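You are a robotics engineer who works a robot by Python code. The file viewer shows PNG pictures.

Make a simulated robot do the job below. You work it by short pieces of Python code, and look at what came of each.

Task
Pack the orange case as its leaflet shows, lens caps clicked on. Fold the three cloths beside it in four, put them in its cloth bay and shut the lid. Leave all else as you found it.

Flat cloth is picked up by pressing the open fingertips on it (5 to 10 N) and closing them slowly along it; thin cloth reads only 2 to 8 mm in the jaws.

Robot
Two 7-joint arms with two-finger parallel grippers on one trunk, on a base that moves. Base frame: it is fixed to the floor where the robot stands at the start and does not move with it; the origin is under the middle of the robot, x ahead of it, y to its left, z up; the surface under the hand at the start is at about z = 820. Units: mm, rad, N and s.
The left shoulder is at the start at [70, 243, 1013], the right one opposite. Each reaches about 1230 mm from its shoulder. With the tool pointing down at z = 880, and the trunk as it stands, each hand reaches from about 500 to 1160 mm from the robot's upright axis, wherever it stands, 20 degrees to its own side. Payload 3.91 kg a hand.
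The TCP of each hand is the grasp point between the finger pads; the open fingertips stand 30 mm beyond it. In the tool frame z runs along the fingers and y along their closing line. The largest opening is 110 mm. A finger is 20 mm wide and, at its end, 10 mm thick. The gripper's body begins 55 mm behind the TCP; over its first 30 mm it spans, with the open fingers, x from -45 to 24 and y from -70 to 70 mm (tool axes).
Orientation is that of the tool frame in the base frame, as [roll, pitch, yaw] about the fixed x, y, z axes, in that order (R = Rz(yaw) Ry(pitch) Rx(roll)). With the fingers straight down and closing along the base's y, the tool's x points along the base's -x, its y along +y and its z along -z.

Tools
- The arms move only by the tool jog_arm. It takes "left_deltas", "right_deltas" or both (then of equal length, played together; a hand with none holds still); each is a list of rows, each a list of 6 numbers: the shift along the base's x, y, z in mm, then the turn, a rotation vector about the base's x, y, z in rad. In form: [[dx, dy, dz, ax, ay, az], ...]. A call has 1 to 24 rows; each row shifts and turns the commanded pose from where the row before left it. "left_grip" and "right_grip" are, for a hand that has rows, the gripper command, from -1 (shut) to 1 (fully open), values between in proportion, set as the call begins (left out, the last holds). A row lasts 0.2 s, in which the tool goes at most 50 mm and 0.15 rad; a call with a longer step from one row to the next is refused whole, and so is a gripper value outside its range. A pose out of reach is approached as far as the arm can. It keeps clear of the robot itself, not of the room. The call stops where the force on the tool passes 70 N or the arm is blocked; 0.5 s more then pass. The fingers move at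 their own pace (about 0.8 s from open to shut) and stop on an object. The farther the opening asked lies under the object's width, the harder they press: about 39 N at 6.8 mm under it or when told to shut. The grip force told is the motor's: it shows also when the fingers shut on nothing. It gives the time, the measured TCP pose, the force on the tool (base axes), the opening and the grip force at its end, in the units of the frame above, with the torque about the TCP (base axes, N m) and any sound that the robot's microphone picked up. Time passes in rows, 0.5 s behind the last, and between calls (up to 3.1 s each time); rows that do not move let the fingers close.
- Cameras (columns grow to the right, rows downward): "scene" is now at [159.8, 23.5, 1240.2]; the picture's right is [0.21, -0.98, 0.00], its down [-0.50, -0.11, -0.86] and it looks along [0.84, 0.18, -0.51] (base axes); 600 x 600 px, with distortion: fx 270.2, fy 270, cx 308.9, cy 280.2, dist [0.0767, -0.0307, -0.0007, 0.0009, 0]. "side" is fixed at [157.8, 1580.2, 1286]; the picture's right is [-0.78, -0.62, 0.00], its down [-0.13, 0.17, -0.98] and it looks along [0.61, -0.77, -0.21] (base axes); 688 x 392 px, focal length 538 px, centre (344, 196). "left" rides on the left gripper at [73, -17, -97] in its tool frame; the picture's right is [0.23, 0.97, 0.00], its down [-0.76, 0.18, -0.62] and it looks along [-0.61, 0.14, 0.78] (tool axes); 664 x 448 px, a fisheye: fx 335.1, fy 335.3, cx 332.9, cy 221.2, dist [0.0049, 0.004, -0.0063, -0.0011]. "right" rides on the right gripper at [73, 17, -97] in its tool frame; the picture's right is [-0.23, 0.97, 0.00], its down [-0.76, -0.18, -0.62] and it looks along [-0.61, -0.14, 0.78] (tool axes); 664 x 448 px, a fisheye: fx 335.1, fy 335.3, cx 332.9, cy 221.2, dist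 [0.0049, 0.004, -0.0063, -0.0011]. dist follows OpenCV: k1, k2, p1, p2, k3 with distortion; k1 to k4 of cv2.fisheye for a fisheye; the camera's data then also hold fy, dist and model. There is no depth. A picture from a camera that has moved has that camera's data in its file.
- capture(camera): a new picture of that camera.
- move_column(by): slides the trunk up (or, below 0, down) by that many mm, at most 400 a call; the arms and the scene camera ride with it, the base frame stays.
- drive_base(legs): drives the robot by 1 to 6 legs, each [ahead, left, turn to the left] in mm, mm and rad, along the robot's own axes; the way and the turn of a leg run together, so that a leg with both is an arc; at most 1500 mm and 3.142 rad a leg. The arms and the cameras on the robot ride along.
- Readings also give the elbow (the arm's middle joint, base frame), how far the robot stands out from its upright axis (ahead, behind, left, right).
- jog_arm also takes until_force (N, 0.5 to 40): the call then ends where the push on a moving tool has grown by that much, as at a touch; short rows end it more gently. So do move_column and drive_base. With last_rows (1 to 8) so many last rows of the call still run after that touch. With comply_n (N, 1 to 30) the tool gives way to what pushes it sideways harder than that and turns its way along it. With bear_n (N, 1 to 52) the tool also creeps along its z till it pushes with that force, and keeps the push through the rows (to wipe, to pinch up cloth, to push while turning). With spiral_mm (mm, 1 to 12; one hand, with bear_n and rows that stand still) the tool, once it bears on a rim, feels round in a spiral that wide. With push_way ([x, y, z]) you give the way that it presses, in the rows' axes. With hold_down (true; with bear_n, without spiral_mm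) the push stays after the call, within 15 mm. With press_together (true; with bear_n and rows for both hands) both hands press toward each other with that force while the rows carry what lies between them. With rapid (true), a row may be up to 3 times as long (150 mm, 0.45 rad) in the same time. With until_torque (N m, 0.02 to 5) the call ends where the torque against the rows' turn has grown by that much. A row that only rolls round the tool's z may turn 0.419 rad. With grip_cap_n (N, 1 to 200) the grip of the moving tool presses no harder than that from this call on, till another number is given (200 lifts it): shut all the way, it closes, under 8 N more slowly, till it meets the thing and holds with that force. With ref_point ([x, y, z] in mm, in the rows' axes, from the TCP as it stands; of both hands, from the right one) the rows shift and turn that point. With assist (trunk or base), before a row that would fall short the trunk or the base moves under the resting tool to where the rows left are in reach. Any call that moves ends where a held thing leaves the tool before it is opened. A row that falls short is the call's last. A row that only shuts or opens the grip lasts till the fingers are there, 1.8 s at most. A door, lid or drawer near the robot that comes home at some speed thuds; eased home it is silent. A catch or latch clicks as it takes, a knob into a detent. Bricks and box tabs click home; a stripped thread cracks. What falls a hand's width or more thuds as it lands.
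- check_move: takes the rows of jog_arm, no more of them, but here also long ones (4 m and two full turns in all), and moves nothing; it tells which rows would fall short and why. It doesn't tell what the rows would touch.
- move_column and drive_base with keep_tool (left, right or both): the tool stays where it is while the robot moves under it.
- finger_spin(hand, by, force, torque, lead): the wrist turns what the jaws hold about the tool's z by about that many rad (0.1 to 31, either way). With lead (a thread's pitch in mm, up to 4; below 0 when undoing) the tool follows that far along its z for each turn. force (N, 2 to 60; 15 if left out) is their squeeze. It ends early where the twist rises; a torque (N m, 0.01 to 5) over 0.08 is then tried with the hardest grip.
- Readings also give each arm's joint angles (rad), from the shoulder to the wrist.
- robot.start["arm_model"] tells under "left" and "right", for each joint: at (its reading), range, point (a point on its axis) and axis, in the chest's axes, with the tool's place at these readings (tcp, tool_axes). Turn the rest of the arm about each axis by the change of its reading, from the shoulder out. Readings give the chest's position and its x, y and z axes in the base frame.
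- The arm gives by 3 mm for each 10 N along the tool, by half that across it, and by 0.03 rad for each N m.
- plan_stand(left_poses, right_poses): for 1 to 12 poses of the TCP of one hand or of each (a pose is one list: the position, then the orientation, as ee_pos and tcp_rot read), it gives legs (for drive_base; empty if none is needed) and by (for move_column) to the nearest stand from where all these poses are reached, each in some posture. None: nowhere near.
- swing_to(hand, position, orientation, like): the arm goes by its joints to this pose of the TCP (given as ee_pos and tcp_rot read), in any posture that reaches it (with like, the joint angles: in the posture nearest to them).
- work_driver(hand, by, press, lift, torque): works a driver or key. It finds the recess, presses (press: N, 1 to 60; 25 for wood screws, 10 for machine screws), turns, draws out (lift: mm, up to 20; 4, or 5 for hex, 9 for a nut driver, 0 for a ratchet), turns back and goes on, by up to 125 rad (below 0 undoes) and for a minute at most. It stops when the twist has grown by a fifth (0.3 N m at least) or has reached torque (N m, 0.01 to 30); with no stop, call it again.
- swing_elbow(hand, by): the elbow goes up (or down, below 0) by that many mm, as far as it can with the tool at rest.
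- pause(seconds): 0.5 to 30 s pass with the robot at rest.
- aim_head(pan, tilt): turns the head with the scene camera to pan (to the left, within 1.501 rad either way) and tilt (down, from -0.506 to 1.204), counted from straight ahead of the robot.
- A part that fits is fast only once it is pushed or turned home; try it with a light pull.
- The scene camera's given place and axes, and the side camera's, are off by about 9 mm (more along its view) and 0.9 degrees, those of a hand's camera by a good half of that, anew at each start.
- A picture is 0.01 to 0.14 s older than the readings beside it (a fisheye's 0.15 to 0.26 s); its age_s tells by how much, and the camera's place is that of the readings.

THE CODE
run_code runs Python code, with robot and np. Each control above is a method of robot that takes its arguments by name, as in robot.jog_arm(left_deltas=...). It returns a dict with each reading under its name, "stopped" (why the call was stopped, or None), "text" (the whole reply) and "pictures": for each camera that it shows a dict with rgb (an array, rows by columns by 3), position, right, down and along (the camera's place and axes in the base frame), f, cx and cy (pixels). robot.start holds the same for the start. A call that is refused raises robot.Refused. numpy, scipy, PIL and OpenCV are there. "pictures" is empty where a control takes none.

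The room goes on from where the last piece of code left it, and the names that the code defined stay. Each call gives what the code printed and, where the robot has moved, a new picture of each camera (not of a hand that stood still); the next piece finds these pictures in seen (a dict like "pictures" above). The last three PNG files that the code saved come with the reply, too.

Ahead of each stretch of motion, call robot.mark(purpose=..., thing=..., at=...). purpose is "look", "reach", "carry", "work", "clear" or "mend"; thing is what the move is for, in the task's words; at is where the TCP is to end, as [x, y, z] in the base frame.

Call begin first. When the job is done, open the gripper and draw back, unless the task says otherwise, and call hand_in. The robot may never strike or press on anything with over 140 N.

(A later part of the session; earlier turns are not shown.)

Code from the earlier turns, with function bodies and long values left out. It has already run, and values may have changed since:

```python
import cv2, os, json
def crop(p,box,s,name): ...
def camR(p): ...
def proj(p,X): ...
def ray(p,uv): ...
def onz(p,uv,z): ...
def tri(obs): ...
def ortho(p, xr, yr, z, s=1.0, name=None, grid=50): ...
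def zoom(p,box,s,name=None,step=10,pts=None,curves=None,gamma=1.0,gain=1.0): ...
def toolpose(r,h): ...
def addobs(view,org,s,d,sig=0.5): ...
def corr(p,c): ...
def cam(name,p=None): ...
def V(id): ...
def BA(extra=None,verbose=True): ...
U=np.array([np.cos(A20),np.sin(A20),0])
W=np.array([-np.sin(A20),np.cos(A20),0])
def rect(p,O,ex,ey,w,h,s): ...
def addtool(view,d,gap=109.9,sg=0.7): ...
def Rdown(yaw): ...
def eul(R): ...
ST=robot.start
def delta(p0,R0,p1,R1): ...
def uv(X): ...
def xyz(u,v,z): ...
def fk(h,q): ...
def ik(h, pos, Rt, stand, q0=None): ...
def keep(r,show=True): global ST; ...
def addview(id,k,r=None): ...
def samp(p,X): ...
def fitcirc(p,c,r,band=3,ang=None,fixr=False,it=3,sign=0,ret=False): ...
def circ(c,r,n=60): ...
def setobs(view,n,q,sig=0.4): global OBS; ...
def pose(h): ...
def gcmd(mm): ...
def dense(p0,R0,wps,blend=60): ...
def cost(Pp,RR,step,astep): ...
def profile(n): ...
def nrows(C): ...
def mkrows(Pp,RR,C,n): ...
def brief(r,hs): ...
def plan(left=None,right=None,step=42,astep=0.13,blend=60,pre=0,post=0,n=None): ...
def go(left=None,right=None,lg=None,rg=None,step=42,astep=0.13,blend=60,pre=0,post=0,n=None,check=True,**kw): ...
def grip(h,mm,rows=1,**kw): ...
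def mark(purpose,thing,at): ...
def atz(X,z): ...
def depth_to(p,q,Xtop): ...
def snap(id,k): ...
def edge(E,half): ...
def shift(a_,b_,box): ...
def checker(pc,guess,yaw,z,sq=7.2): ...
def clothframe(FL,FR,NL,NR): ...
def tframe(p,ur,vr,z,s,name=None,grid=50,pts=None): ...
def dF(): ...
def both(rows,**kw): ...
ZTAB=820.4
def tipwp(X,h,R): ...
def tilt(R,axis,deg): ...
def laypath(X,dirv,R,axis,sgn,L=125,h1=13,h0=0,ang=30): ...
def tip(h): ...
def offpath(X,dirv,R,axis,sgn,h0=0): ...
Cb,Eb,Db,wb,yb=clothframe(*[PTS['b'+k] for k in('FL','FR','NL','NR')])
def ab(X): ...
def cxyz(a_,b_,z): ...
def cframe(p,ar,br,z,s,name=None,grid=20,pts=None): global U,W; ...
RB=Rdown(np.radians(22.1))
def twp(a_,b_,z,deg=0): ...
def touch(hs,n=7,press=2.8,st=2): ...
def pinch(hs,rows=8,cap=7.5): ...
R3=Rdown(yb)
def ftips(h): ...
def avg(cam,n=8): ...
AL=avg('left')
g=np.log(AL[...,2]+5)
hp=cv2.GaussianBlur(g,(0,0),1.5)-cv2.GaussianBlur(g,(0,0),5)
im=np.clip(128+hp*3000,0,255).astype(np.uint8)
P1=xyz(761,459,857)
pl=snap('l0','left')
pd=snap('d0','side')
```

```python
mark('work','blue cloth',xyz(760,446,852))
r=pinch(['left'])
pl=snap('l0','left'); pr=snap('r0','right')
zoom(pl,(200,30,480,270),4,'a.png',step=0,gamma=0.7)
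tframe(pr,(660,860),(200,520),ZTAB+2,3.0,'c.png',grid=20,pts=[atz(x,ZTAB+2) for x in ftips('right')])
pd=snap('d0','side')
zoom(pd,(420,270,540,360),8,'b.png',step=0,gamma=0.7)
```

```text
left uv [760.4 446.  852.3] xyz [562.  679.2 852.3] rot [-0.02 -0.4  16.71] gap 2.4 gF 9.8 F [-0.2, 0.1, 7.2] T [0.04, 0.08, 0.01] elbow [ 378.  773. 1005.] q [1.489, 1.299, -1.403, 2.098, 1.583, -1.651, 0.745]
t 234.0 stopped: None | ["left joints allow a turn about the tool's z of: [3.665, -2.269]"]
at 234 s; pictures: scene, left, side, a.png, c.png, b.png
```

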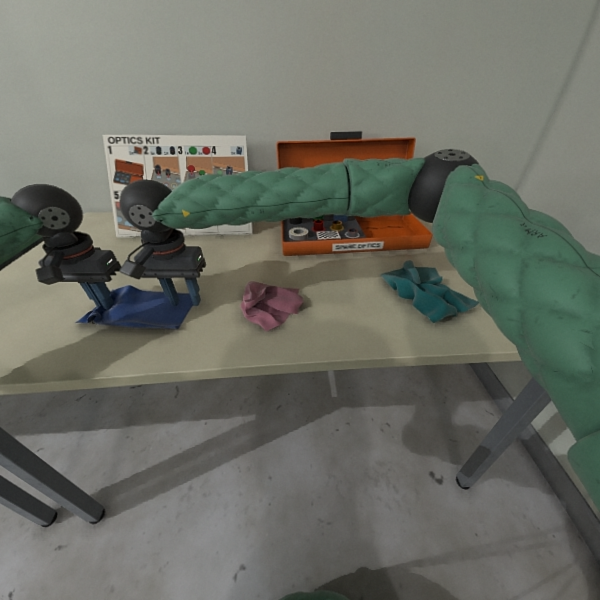

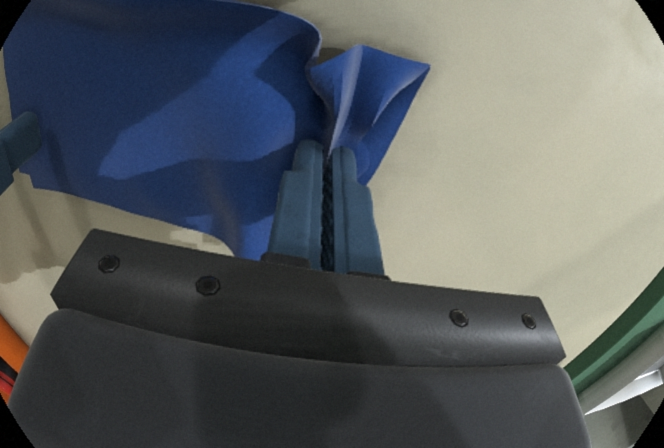

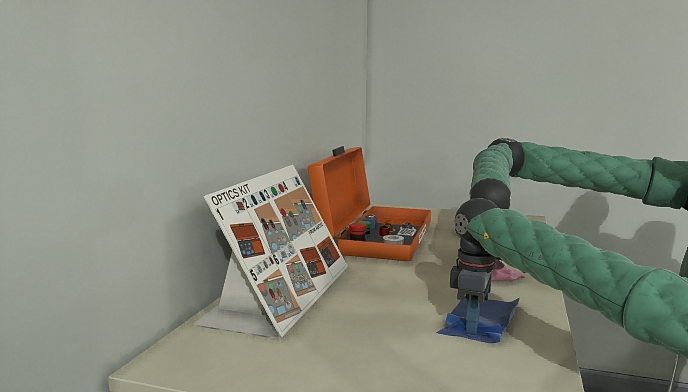

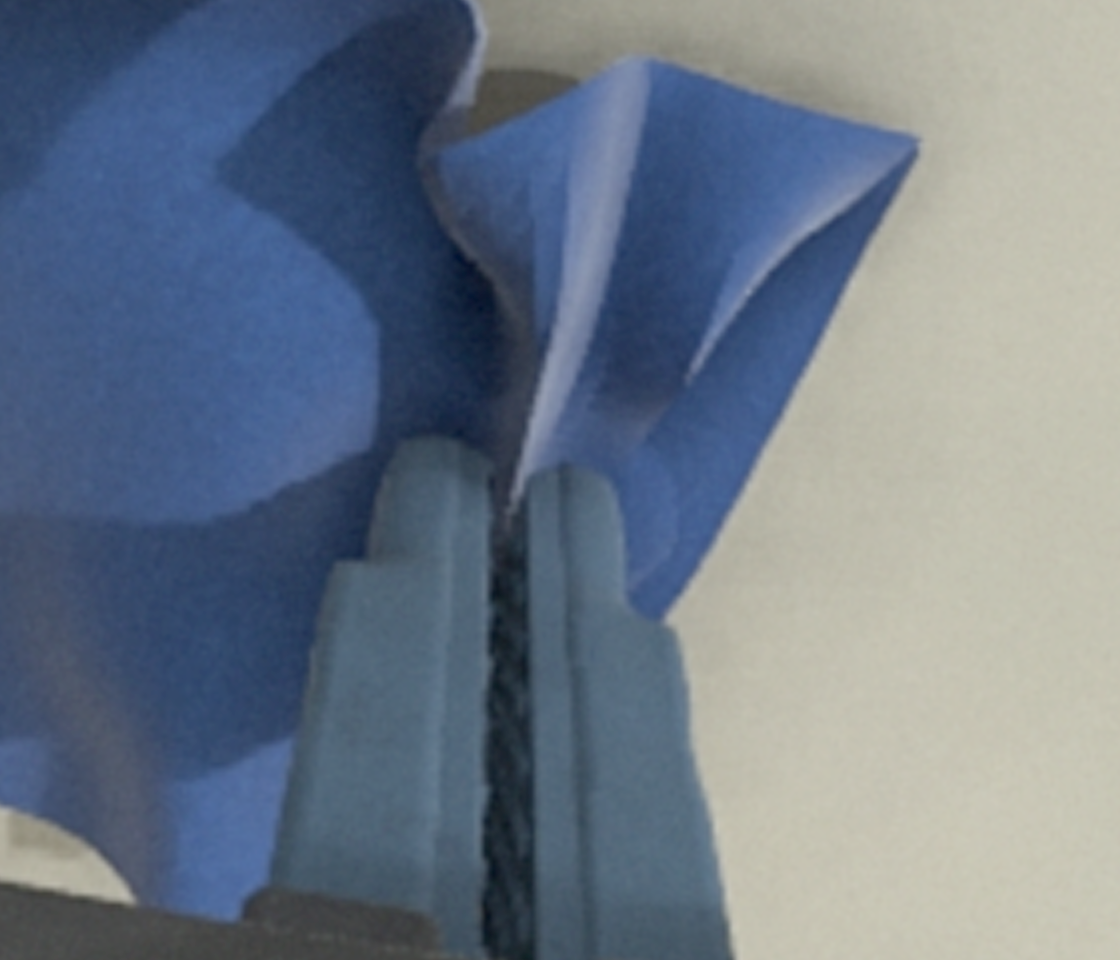

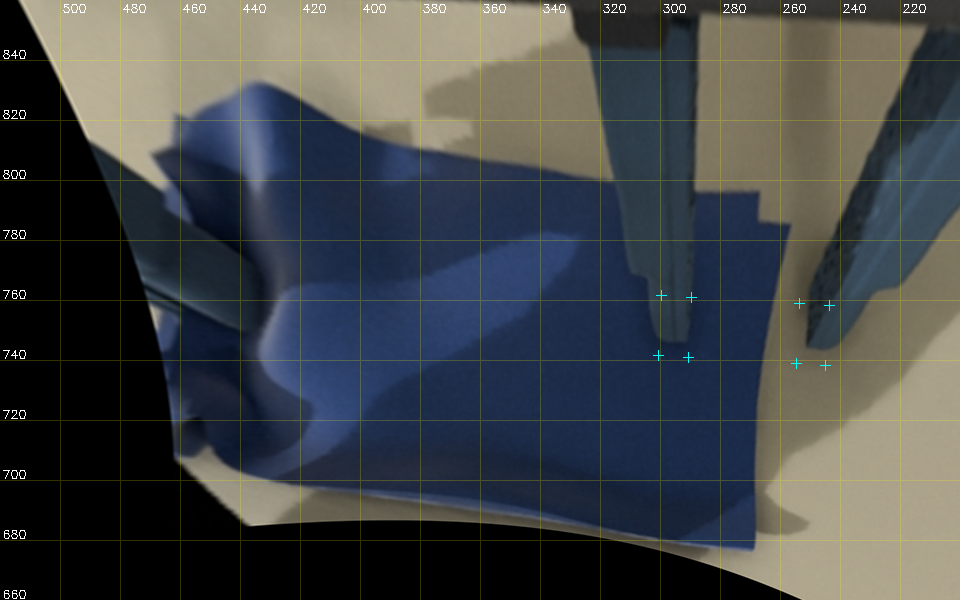

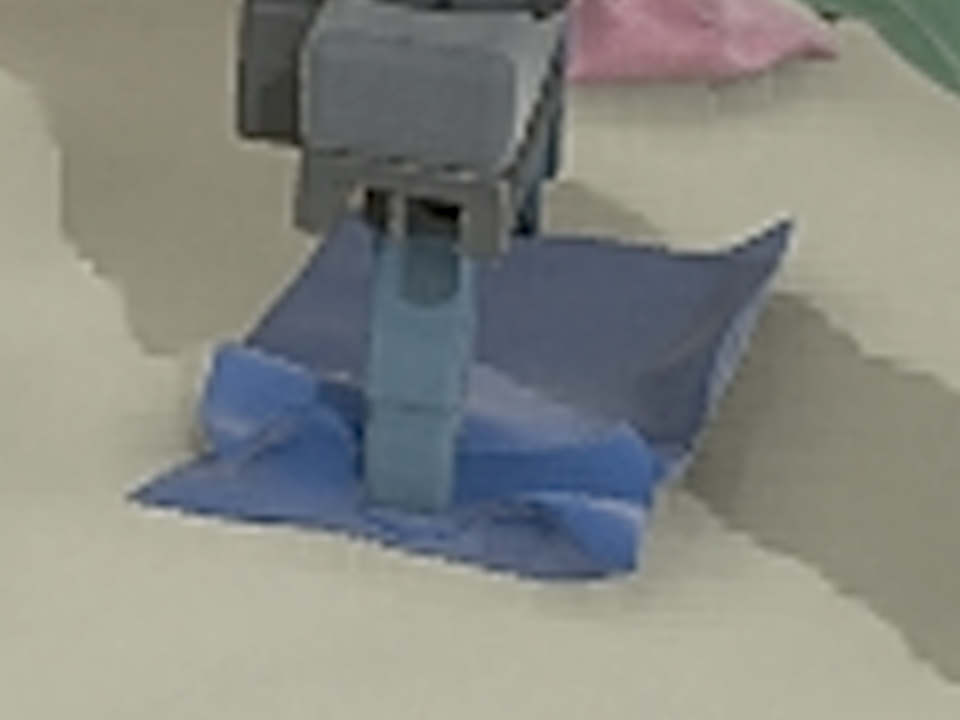

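```python
R4=Rdown(np.radians(14)); E4=np.array([np.cos(np.radians(14)),np.sin(np.radians(14)),0]); D4=np.array([-E4[1],E4[0],0])
TL=tip('left'); print(uv(TL))
RLt=tilt(R3,Eb,-25)
print('wrist dir',uv(-RLt[:,2]).round(2))
PR=xyz(736,303,864)
mark('reach','blue cloth',PR)
r=go(left=[tipwp(TL-4*D4,16,tilt(R3,Eb,-10)),tipwp(TL-26*D4,42,RLt)],right=[(xyz(746,280,868),R3),(PR,R4)],rg=44,step=10,astep=0.08,blend=8,post=2,grip_cap_n=20)
pl=snap('l0','left'); pr=snap('r0','right')
zoom(pl,(200,30,480,270),4,'a.png',step=0,gamma=0.7)
tframe(pr,(640,860),(220,500),ZTAB+2,3.0,'c.png',grid=20,pts=[atz(x,ZTAB+2) for x in ftips('right')])
pd=snap('d0','side')
zoom(pd,(420,270,540,360),8,'b.png',step=0,gamma=0.7)
```

```text
[760.62 446.   822.3 ]
wrist dir [0.02 0.42 0.91]
left uv [757.8 432.7 887.1] xyz [564.1 665.8 887.1] rot [-24.73   0.    17.11] gap 2.1 gF 20.2 F [0.1, 0.2, 0.2] T [-0.01, 0.04, -0.01] elbow [ 342.  784. 1004.] q [1.438, 1.368, -1.312, 2.035, 1.946, -1.443, 0.618]
right uv [735.7 302.8 863.9] xyz [587.8 536.2 863.9] rot [-0.09  0.   14.13] gap 44.1 gF 0.0 F [0.2, -0.2, -0.7] T [0.07, 0.02, -0.04] elbow [ 731. -202. 1085.] q [1.705, 0.028, -1.616, 1.691, -1.45, 1.511, -1.386]
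t 236.1 stopped: None | ["left joints allow a turn about the tool's z of: [3.491, -2.443]", "right joints allow a turn about the tool's z of: [4.712, -1.571]"]
at 236 s; pictures: scene, right, left, side, a.png, c.png, b.png
```

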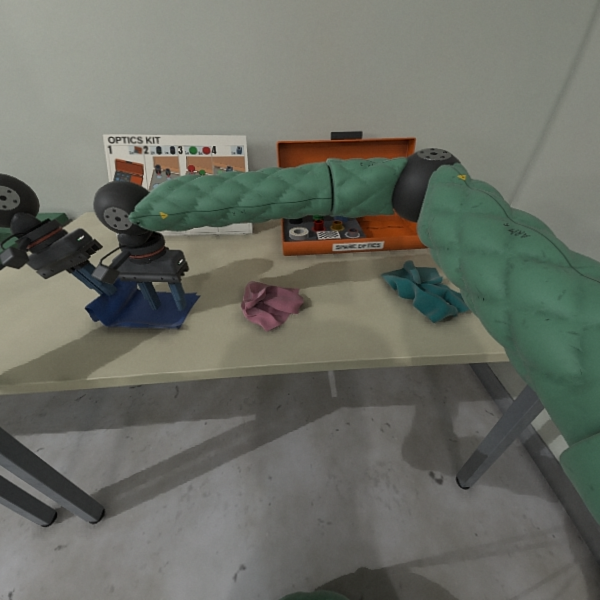

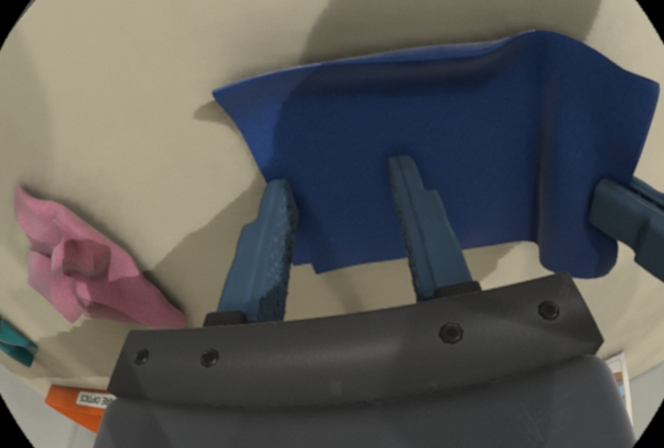

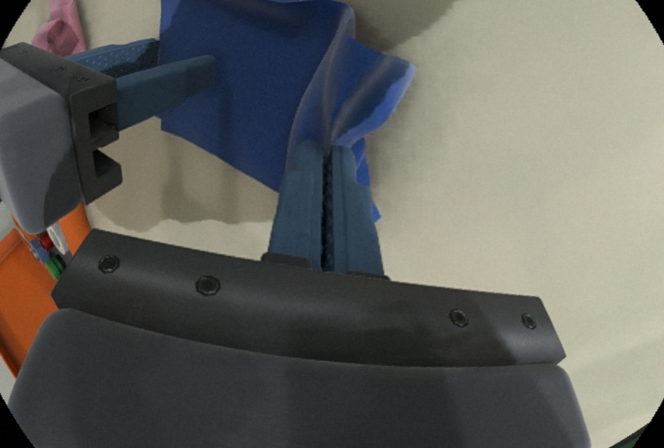

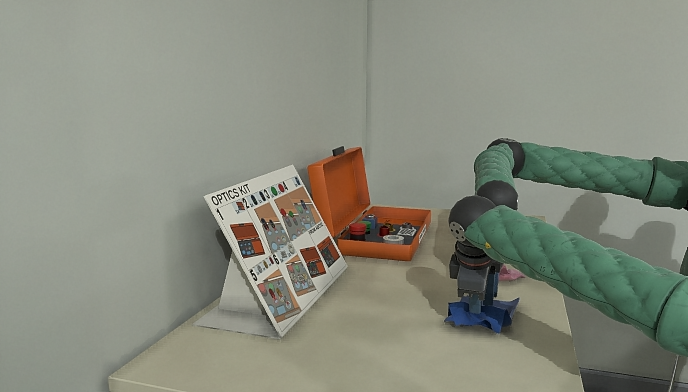

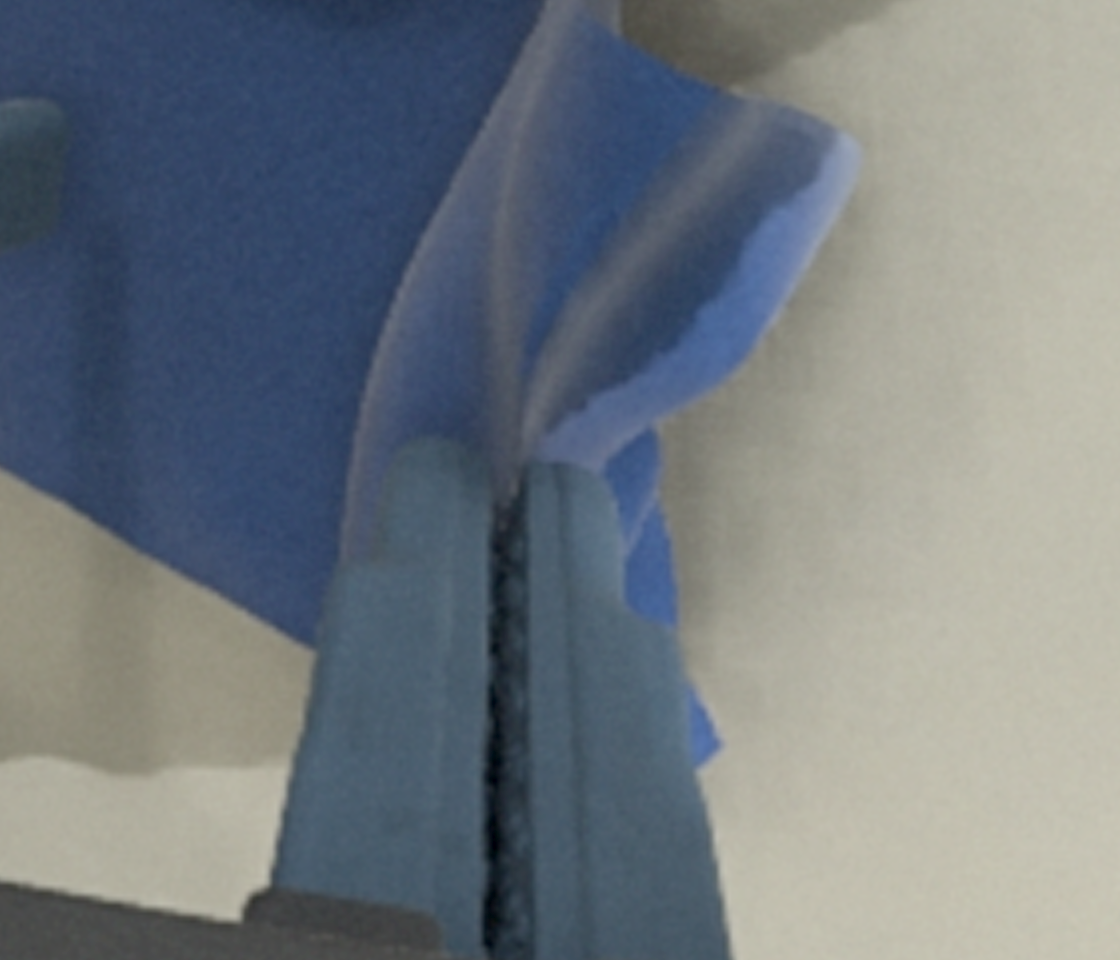

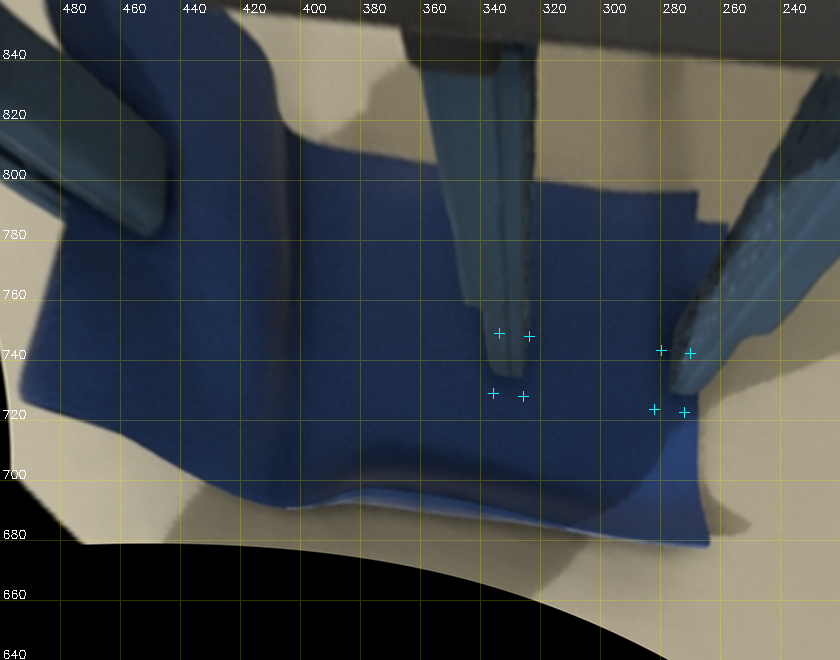

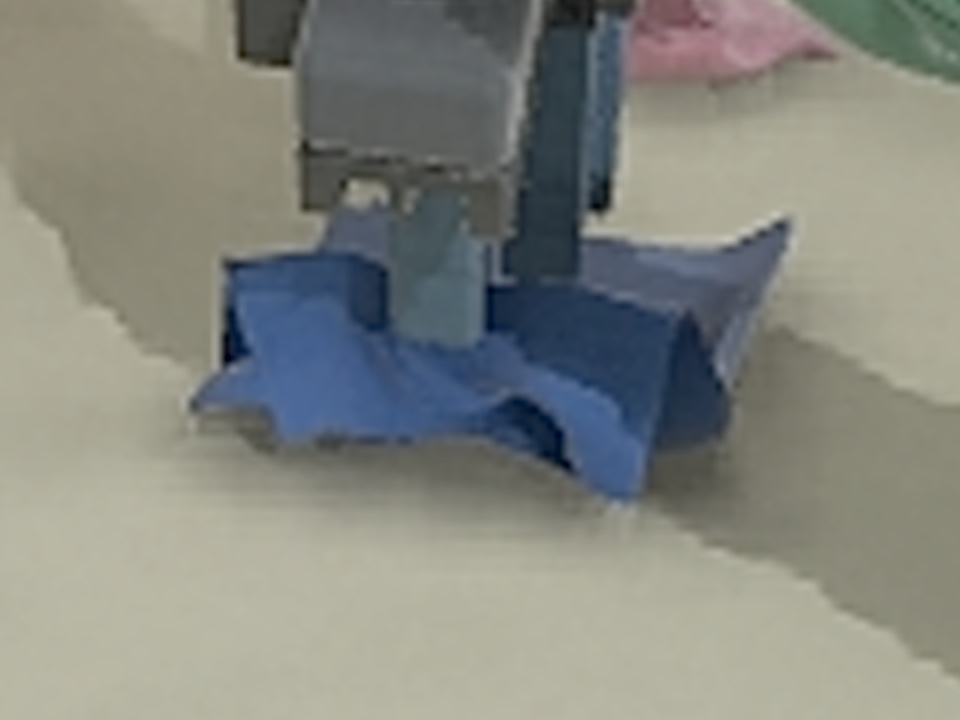

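```python
TL=tip('left')
PR=xyz(736,305.5,857)
mark('reach','blue cloth',atz(PR,852))
r=go(left=[tipwp(TL-6*D4,32,tilt(R3,Eb,-30))],right=[(PR,R4)],step=6,astep=0.06)
r=touch(['right'],n=6,press=2.8,st=1.5)
pr=snap('r0','right')
tframe(pr,(640,860),(220,500),ZTAB+2,3.0,'a.png',grid=20,pts=[atz(x,ZTAB+2) for x in ftips('right')])
Fz=r['right_ft_force'][2]
if 5<Fz<10:
    mark('work','blue cloth',atz(PR,852))
    r=pinch(['right'])
pl=snap('l0','left'); pr=snap('r0','right')
zoom(pr,(180,20,620,290),2.5,'c.png',step=0,gamma=0.7)
pd=snap('d0','side')
zoom(pd,(420,270,540,360),8,'b.png',step=0,gamma=0.7)
```

```text
left uv [757.7 429.6 878. ] xyz [565.1 662.9 878. ] rot [-30.     0.23  17.11] gap 2.1 gF 19.4 F [0.2, 0.4, 0.6] T [0.0, 0.05, -0.02] elbow [ 334.  787. 1000.] q [1.405, 1.382, -1.309, 2.023, 2.014, -1.381, 0.571]
right uv [736.3 305.4 857.3] xyz [587.5 538.8 857.3] rot [-0.09  0.   14.13] gap 44.1 gF 0.0 F [0.1, -0.3, -0.4] T [0.09, 0.02, -0.05] elbow [ 731. -200. 1081.] q [1.7, 0.023, -1.621, 1.686, -1.457, 1.506, -1.388]
t 237.1 stopped: None | ["left joints allow a turn about the tool's z of: [3.491, -2.443]", "right joints allow a turn about the tool's z of: [4.712, -1.571]"]
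right uv [736.2 305.9 851.9] xyz [587.2 539.3 851.9] rot [-0.21  0.   14.13] gap 44.1 gF 0.0 F [0.6, 0.4, 6.6] T [-0.09, -0.05, 0.02] elbow [ 731. -198. 1078.] q [1.693, 0.021, -1.627, 1.684, -1.463, 1.504, -1.388]
t 239.2 stopped: None | ["right joints allow a turn about the tool's z of: [4.712, -1.571]", 'a touch in row 6; it went on from row 7']
right uv [736.2 306.1 851.9] xyz [587.1 539.4 851.9] rot [-0.02 -0.23 13.73] gap 2.1 gF 15.0 F [-0.3, 1.0, 6.3] T [-0.03, -0.01, -0.01] elbow [ 731. -199. 1078.] q [1.693, 0.021, -1.627, 1.686, -1.466, 1.501, -1.379]
t 243.8 stopped: None | ["right joints allow a turn about the tool's z of: [4.712, -1.571]"]
at 244 s; pictures: scene, right, left, side, a.png, c.png, b.png
```

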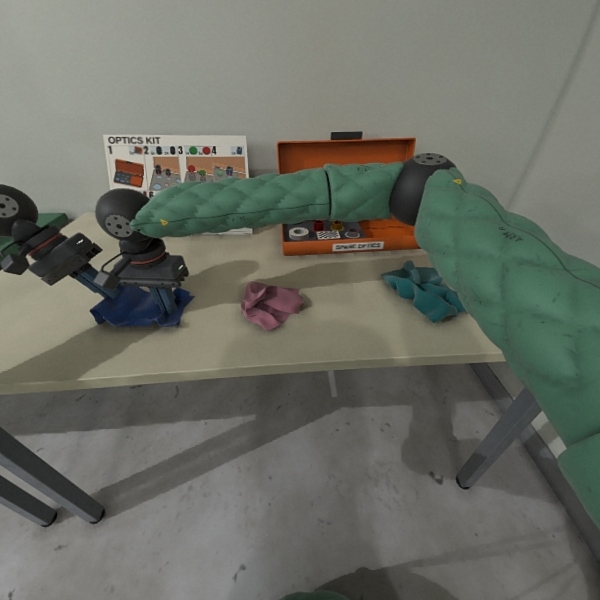

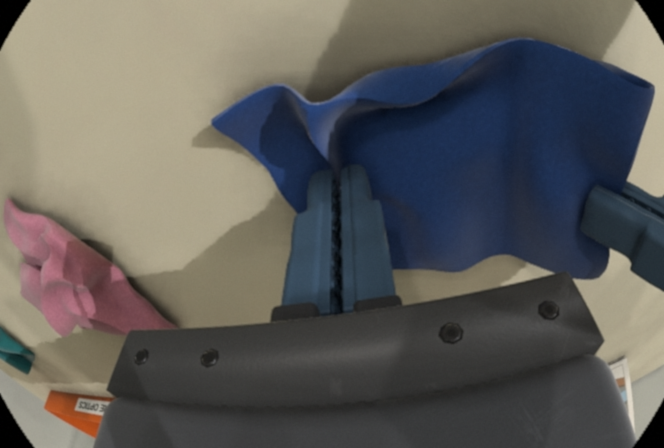

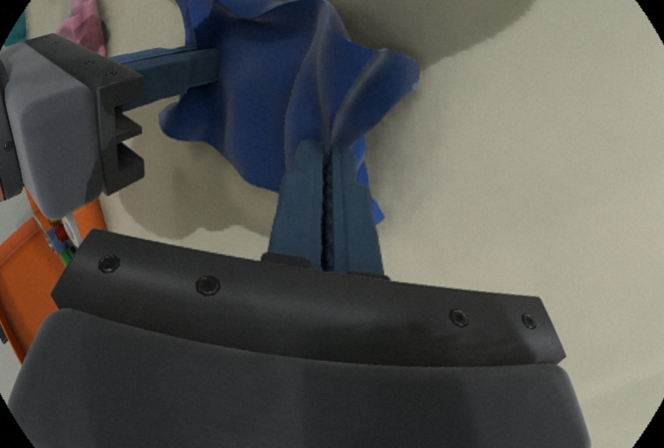

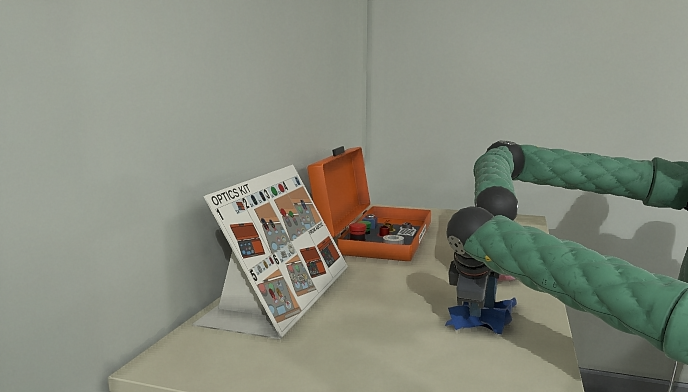

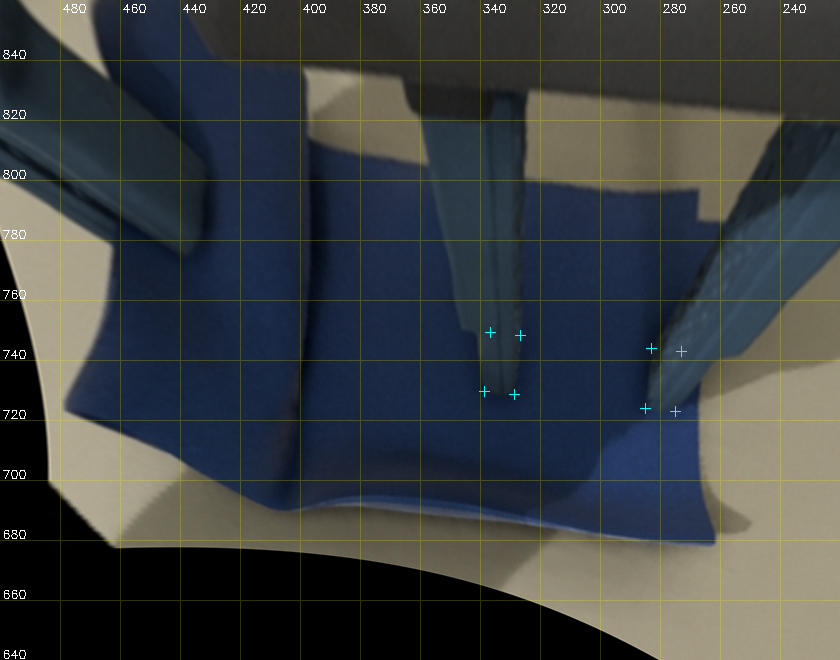

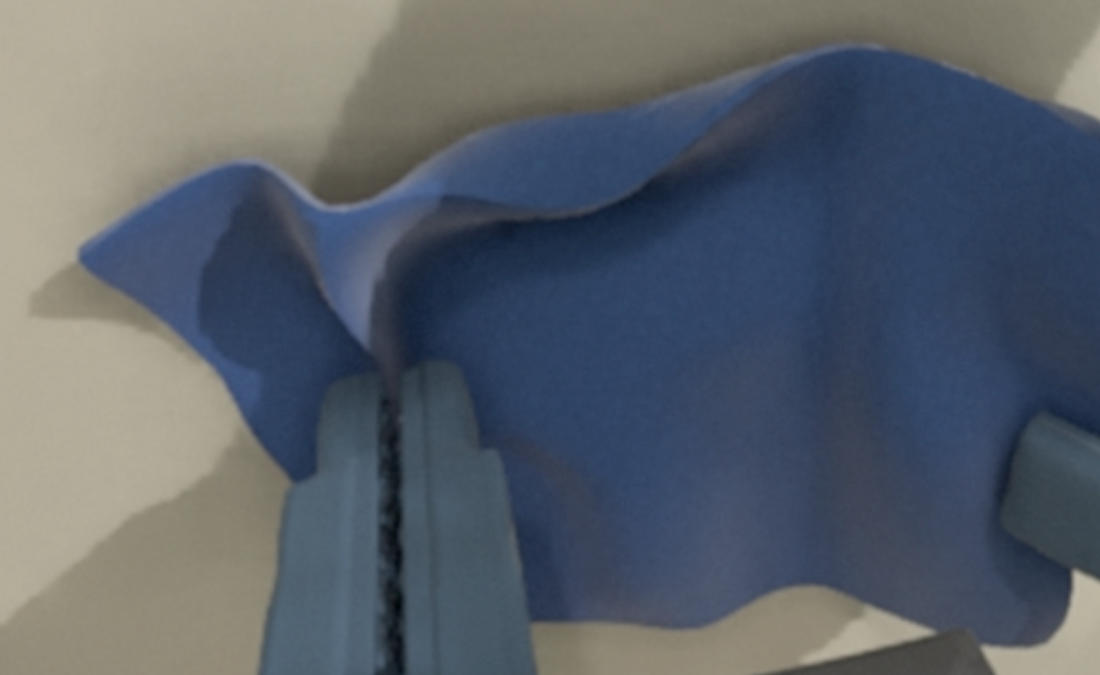

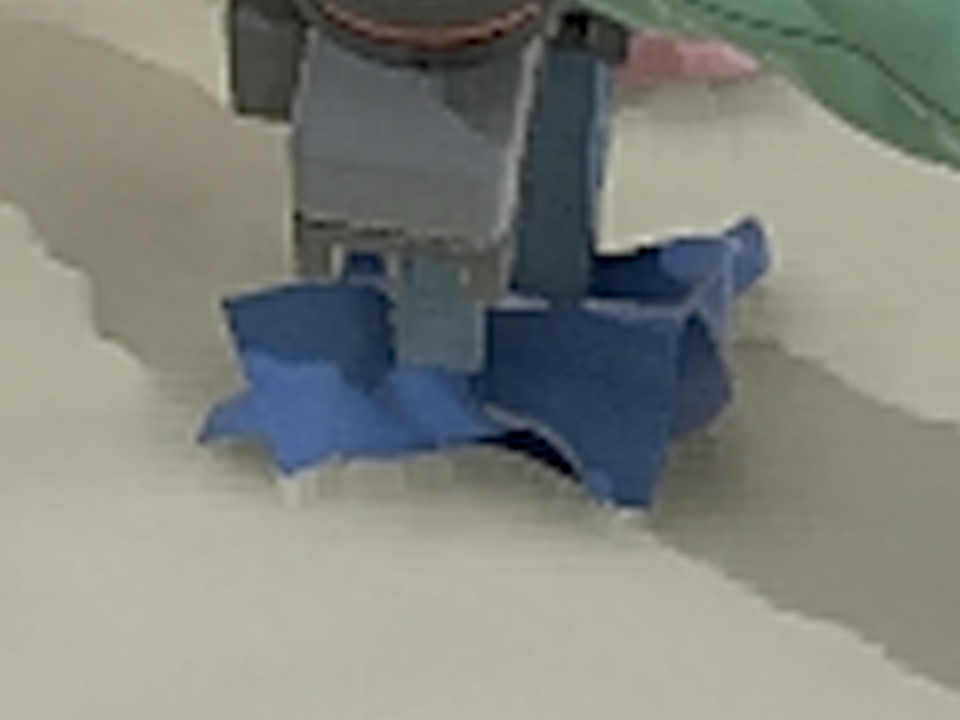

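```python
print(ST['text'])
print(robot.start['arm_model']['right'])
print(RB, uv(cxyz(1065,-403,863)))
```

```text
clock: 243.8
left_ee_pos: [565.1, 662.9, 878.1]
left_tcp_rot: [-2.618, -0.004, -2.843]
left_ft_force: [0.4, 0.2, 0.4]
left_mean force: [0.38, 0.14, 0.53]
left_torque: [0.0, 0.07, -0.03]
left_finger_gap: 2.1
left_gripper_force: 20.3
left_joint angles: [1.405, 1.381, -1.309, 2.023, 2.014, -1.381, 0.571]
left_elbow: [45.0, 854.0, 1000.0]
right_ee_pos: [587.1, 539.4, 851.9]
right_tcp_rot: [3.142, 0.004, -2.902]
right_ft_force: [-0.3, 1.0, 6.3]
right_mean force: [0.08, -0.33, 6.68]
right_torque: [-0.03, -0.01, -0.01]
right_finger_gap: 2.1
right_gripper_force: 15.0
right_joint angles: [1.693, 0.021, -1.627, 1.686, -1.466, 1.501, -1.379]
right_elbow: [755.0, 63.0, 1078.0]
right joints allow a turn about the tool's z of: [4.712, -1.571]
trunk travel left (down, up): [-458.0, 482.0]
robot x, y, heading: [113.4, 60.6, 0.344]
stands out: [700.0, 270.0, 860.0, 310.0]
chest position: [115.9, 69.8, 1012.6]
chest axes: [[0.9411, 0.3381, -0.0082], [-0.3381, 0.9411, -0.0052], [0.0059, 0.0077, 1.0]]
head pan, tilt: [-0.052, 0.621]
{'at': [1.84272, 0.71105, -1.25053, 1.73451, -1.26571, 2.01114, -2.01533], 'range': [[-1.15192, 2.96706], [-0.40143, 2.56563], [-2.56563, 2.56563], [0.03491, 2.51327], [-2.86234, 2.86234], [-2.00713, 2.00713], [-3.00197, 3.00197]], 'point': [[61.4, -157.8, 1.0], [61.4, -244.4, 0.8], [179.5, -350.4, 34.6], [474.0, -570.9, 131.2], [564.9, -460.3, 211.1], [694.8, -183.6, 358.8], [695.6, -183.4, 303.8]], 'axis': [[0.0, -1.0, -0.0019], [0.2767, 0.0018, -0.961], [0.7281, -0.653, 0.2084], [-0.4601, -0.2402, 0.8548], [0.3827, 0.8151, 0.435], [-0.9024, 0.4307, -0.0132], [0.0161, 0.003, -0.9999]], 'slides': [False, False, False, False, False, False, False],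 'tcp': [697.8, -183.0, 168.8], 'tool_axes': [[-0.9999, 0.0008, -0.0161], [0.0007, 1.0, 0.0031], [0.0161, 0.003, -0.9999]]}
[[-0.93 -0.38  0.  ]
 [-0.38  0.93  0.  ]
 [ 0.    0.   -1.  ]] [1079.05 -363.7   863.  ]
at 244 s; pictures: none, as the robot has not moved
```

```python
qL=np.array(ST['left_joint angles']); qR=np.array(ST['right_joint angles'])
print(uv(np.array([113.4,60.6,0])))
for st in [(127,18),(127,-80),(127,-140),(170,-60),(180,-100)]:
    S=(st[0],st[1],0.344,1012.6)
    print('stand',st)
    for h,wp,q0 in [('left',twp(1065,-275,824,0),qL),('left',twp(1065,-290,880,30),qL),('left',twp(1065,-275,950,30),qL),
                 ('right',twp(1065,-412,875,-10),qR),('right',twp(1065,-412,866,-60),qR),('right',twp(1065,-370,950,-20),qR),('right',twp(1065,-250,850,15),qR)]:
        q,e,m,el=ik(h,wp[0],wp[1],S,q0)
        print('  ',h,ab(wp[0]).round(),'err %.1f marg %.2f'%(e,m),'elbow',el.round(),q.round(2))
```

```text
[127.29  18.16   0.  ]
stand (127, 18)
   left [1065. -275.  854.] err 0.0 marg 0.21 elbow [ 721.  119. 1044.] [ 1.63 -0.19 -1.65  0.67  1.68 -1.56  0.9 ]
   left [1065. -275.  906.] err 0.0 marg 0.42 elbow [ 740.  229. 1009.] [ 1.54  0.02 -1.39  0.94  1.75 -1.28  0.93]
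   left [1065. -260.  976.] err 0.0 marg 0.43 elbow [ 739.  238. 1051.] [ 1.62  0.03 -1.38  0.94  1.81 -1.33  0.94]
   right [1065. -417.  905.] err 0.0 marg 0.23 elbow [ 608. -573. 1063.] [ 1.69  0.76 -1.64  1.17 -1.33  1.56 -2.77]
   right [1065. -438.  881.] err 0.0 marg 0.09 elbow [ 597. -561.  871.] [ 1.16  0.71 -0.75  0.98 -1.09  1.68 -2.91]
   right [1065. -380.  978.] err 0.0 marg 0.26 elbow [ 613. -566. 1078.] [ 1.71  0.74 -1.55  1.15 -1.19  1.6  -2.74]
   right [1065. -242.  879.] err 0.0 marg 0.42 elbow [ 675. -453. 1126.] [ 1.82  0.49 -1.92  1.28 -1.49  1.59 -2.45]
stand (127, -80)
   left [1065. -275.  854.] err 0.0 marg 0.42 elbow [ 738.  134. 1062.] [ 1.66  0.02 -1.7   0.93  1.73 -1.52  0.94]
   left [1065. -275.  906.] err 0.0 marg 0.59 elbow [ 737.  225. 1000.] [ 1.52  0.19 -1.37  1.1   1.76 -1.3   0.92]
   left [1065. -260.  976.] err 0.0 marg 0.60 elbow [ 735.  233. 1043.] [ 1.6   0.2  -1.37  1.1   1.82 -1.35  0.93]
   right [1065. -417.  905.] err 0.0 marg 0.37 elbow [ 635. -637. 1069.] [ 1.7   0.68 -1.65  1.23 -1.32  1.52 -2.64]
   right [1065. -438.  881.] err 0.0 marg 0.21 elbow [ 608. -633.  847.] [ 1.12  0.65 -0.73  1.11 -1.14  1.58 -2.79]
   right [1065. -380.  978.] err 0.0 marg 0.38 elbow [ 638. -628. 1083.] [ 1.72  0.66 -1.56  1.2  -1.19  1.54 -2.62]
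   right [1065. -242.  879.] err 0.0 marg 0.42 elbow [ 700. -483. 1131.] [ 1.82  0.36 -1.93  1.23 -1.44  1.59 -2.37]
stand (127, -140)
   left [1065. -275.  854.] err 0.0 marg 0.50 elbow [ 737.  133. 1070.] [ 1.67  0.13 -1.72  1.04  1.74 -1.51  0.94]
   left [1065. -275.  906.] err 0.0 marg 0.69 elbow [728. 216. 997.] [ 1.51  0.28 -1.37  1.17  1.77 -1.31  0.9 ]
   left [1065. -260.  976.] err 0.0 marg 0.65 elbow [ 726.  224. 1041.] [ 1.6   0.3  -1.37  1.16  1.84 -1.36  0.9 ]
   right [1065. -417.  905.] err 0.0 marg 0.44 elbow [ 652. -669. 1073.] [ 1.7   0.62 -1.66  1.24 -1.32  1.5  -2.56]
   right [1065. -438.  881.] err 0.0 marg 0.27 elbow [ 618. -673.  836.] [ 1.11  0.61 -0.73  1.17 -1.17  1.52 -2.73]
   right [1065. -380.  978.] err 0.0 marg 0.45 elbow [ 656. -661. 1086.] [ 1.72  0.6  -1.56  1.22 -1.19  1.51 -2.55]
   right [1065. -242.  879.] err 0.0 marg 0.41 elbow [ 713. -496. 1132.] [ 1.81  0.27 -1.93  1.18 -1.42  1.6  -2.33]
stand (170, -60)
   left [1065. -275.  854.] err 0.0 marg 0.45 elbow [ 780.  168. 1072.] [ 1.68  0.05 -1.72  1.07  1.74 -1.5   1.05]
   left [1065. -275.  906.] err 0.0 marg 0.61 elbow [778. 259. 998.] [ 1.52  0.21 -1.38  1.23  1.73 -1.27  1.03]
   left [1065. -260.  976.] err 0.0 marg 0.63 elbow [ 776.  267. 1043.] [ 1.6   0.23 -1.38  1.23  1.81 -1.32  1.03]
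   right [1065. -417.  905.] err 0.0 marg 0.41 elbow [ 645. -657. 1070.] [ 1.71  0.78 -1.66  1.37 -1.32  1.51 -2.59]
   right [1065. -438.  881.] err 0.0 marg 0.25 elbow [ 615. -648.  831.] [ 1.04  0.73 -0.68  1.25 -1.12  1.57 -2.75]
   right [1065. -380.  978.] err 0.0 marg 0.43 elbow [ 650. -650. 1082.] [ 1.73  0.76 -1.56  1.35 -1.19  1.53 -2.57]
   right [1065. -242.  879.] err 0.0 marg 0.42 elbow [ 725. -506. 1143.] [ 1.85  0.44 -1.94  1.39 -1.45  1.58 -2.3 ]
stand (180, -100)
   left [1065. -275.  854.] err 0.0 marg 0.52 elbow [ 789.  174. 1079.] [ 1.69  0.13 -1.73  1.18  1.75 -1.49  1.07]
   left [1065. -275.  906.] err 0.0 marg 0.69 elbow [780. 260. 996.] [ 1.51  0.29 -1.38  1.32  1.74 -1.27  1.04]
   left [1065. -260.  976.] err 0.0 marg 0.69 elbow [ 778.  268. 1041.] [ 1.6   0.31 -1.38  1.31  1.82 -1.32  1.04]
   right [1065. -417.  905.] err 0.0 marg 0.48 elbow [ 664. -687. 1074.] [ 1.72  0.75 -1.67  1.42 -1.32  1.5  -2.52]
   right [1065. -438.  881.] err 0.0 marg 0.31 elbow [ 626. -681.  820.] [ 1.02  0.71 -0.68  1.32 -1.14  1.52 -2.69]
   right [1065. -380.  978.] err 0.0 marg 0.49 elbow [ 668. -680. 1085.] [ 1.73  0.73 -1.57  1.39 -1.19  1.5  -2.51]
   right [1065. -242.  879.] err 0.0 marg 0.43 elbow [ 743. -522. 1148.] [ 1.85  0.4  -1.94  1.4  -1.42  1.58 -2.25]
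at 244 s; pictures: none, as the robot has not moved
```

```python
TL=tip('left'); TR=tip('right')
print(uv(TL),uv(TR),np.linalg.norm(TL-TR))
M=xyz(800,330,0)
def pair(M,yaw,hL,hR,half,tl,tr):
    e=np.array([np.cos(np.radians(yaw)),np.sin(np.radians(yaw)),0]); d=np.array([-e[1],e[0],0]); R=Rdown(np.radians(yaw))
    return tipwp(M+half*d,hL,tilt(R,e,-tl)),tipwp(M-half*d,hR,tilt(R,e,tr))
M0=(TL+TR)/2
a1=pair(M0,13,62,50,56,27,4); a2=pair(M0+15*U-15*W,15,120,120,57,22,12); a3=pair(M,18,140,140,57,20,14)
mark('carry','blue cloth',a3[1][0])
r=go(left=[a1[0],a2[0],a3[0]],right=[a1[1],a2[1],a3[1]],rg=0,step=22,astep=0.08,blend=30,post=2,grip_cap_n=20)
pl=snap('l0','left'); pr=snap('r0','right'); ps=snap('s0','scene')
zoom(ps,(60,180,260,330),5,'a.png',step=0,gamma=0.7)
pd=snap('d0','side')
zoom(pd,(400,220,540,330),7,'b.png',step=0,gamma=0.7)
```

```text
[756.88 414.67 852.12] [736.3  306.04 821.9 ] 114.61549118332017
left uv [802.  397.1 988.4] xyz [617.8 647.4 988.4] rot [-20.09  -0.23  17.91] gap 2.1 gF 20.2 F [0.0, 0.3, 0.1] T [-0.04, 0.01, 0.0] elbow [ 420.  756. 1026.] q [1.581, 1.213, -1.26, 1.943, 1.946, -1.623, 0.759]
right uv [798.3 265.8 986.8] xyz [659.3 522.8 986.8] rot [14.01  0.29 18.31] gap 2.1 gF 19.9 F [-0.3, 0.0, 0.0] T [0.0, -0.05, -0.02] elbow [ 725. -276. 1102.] q [1.728, 0.164, -1.436, 1.665, -1.398, 1.464, -1.592]
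t 246.5 stopped: None | ["left joints allow a turn about the tool's z of: [3.665, -2.269]", "right joints allow a turn about the tool's z of: [5.411, -1.396]"]
at 247 s; pictures: scene, right, left, side, a.png, b.png
```

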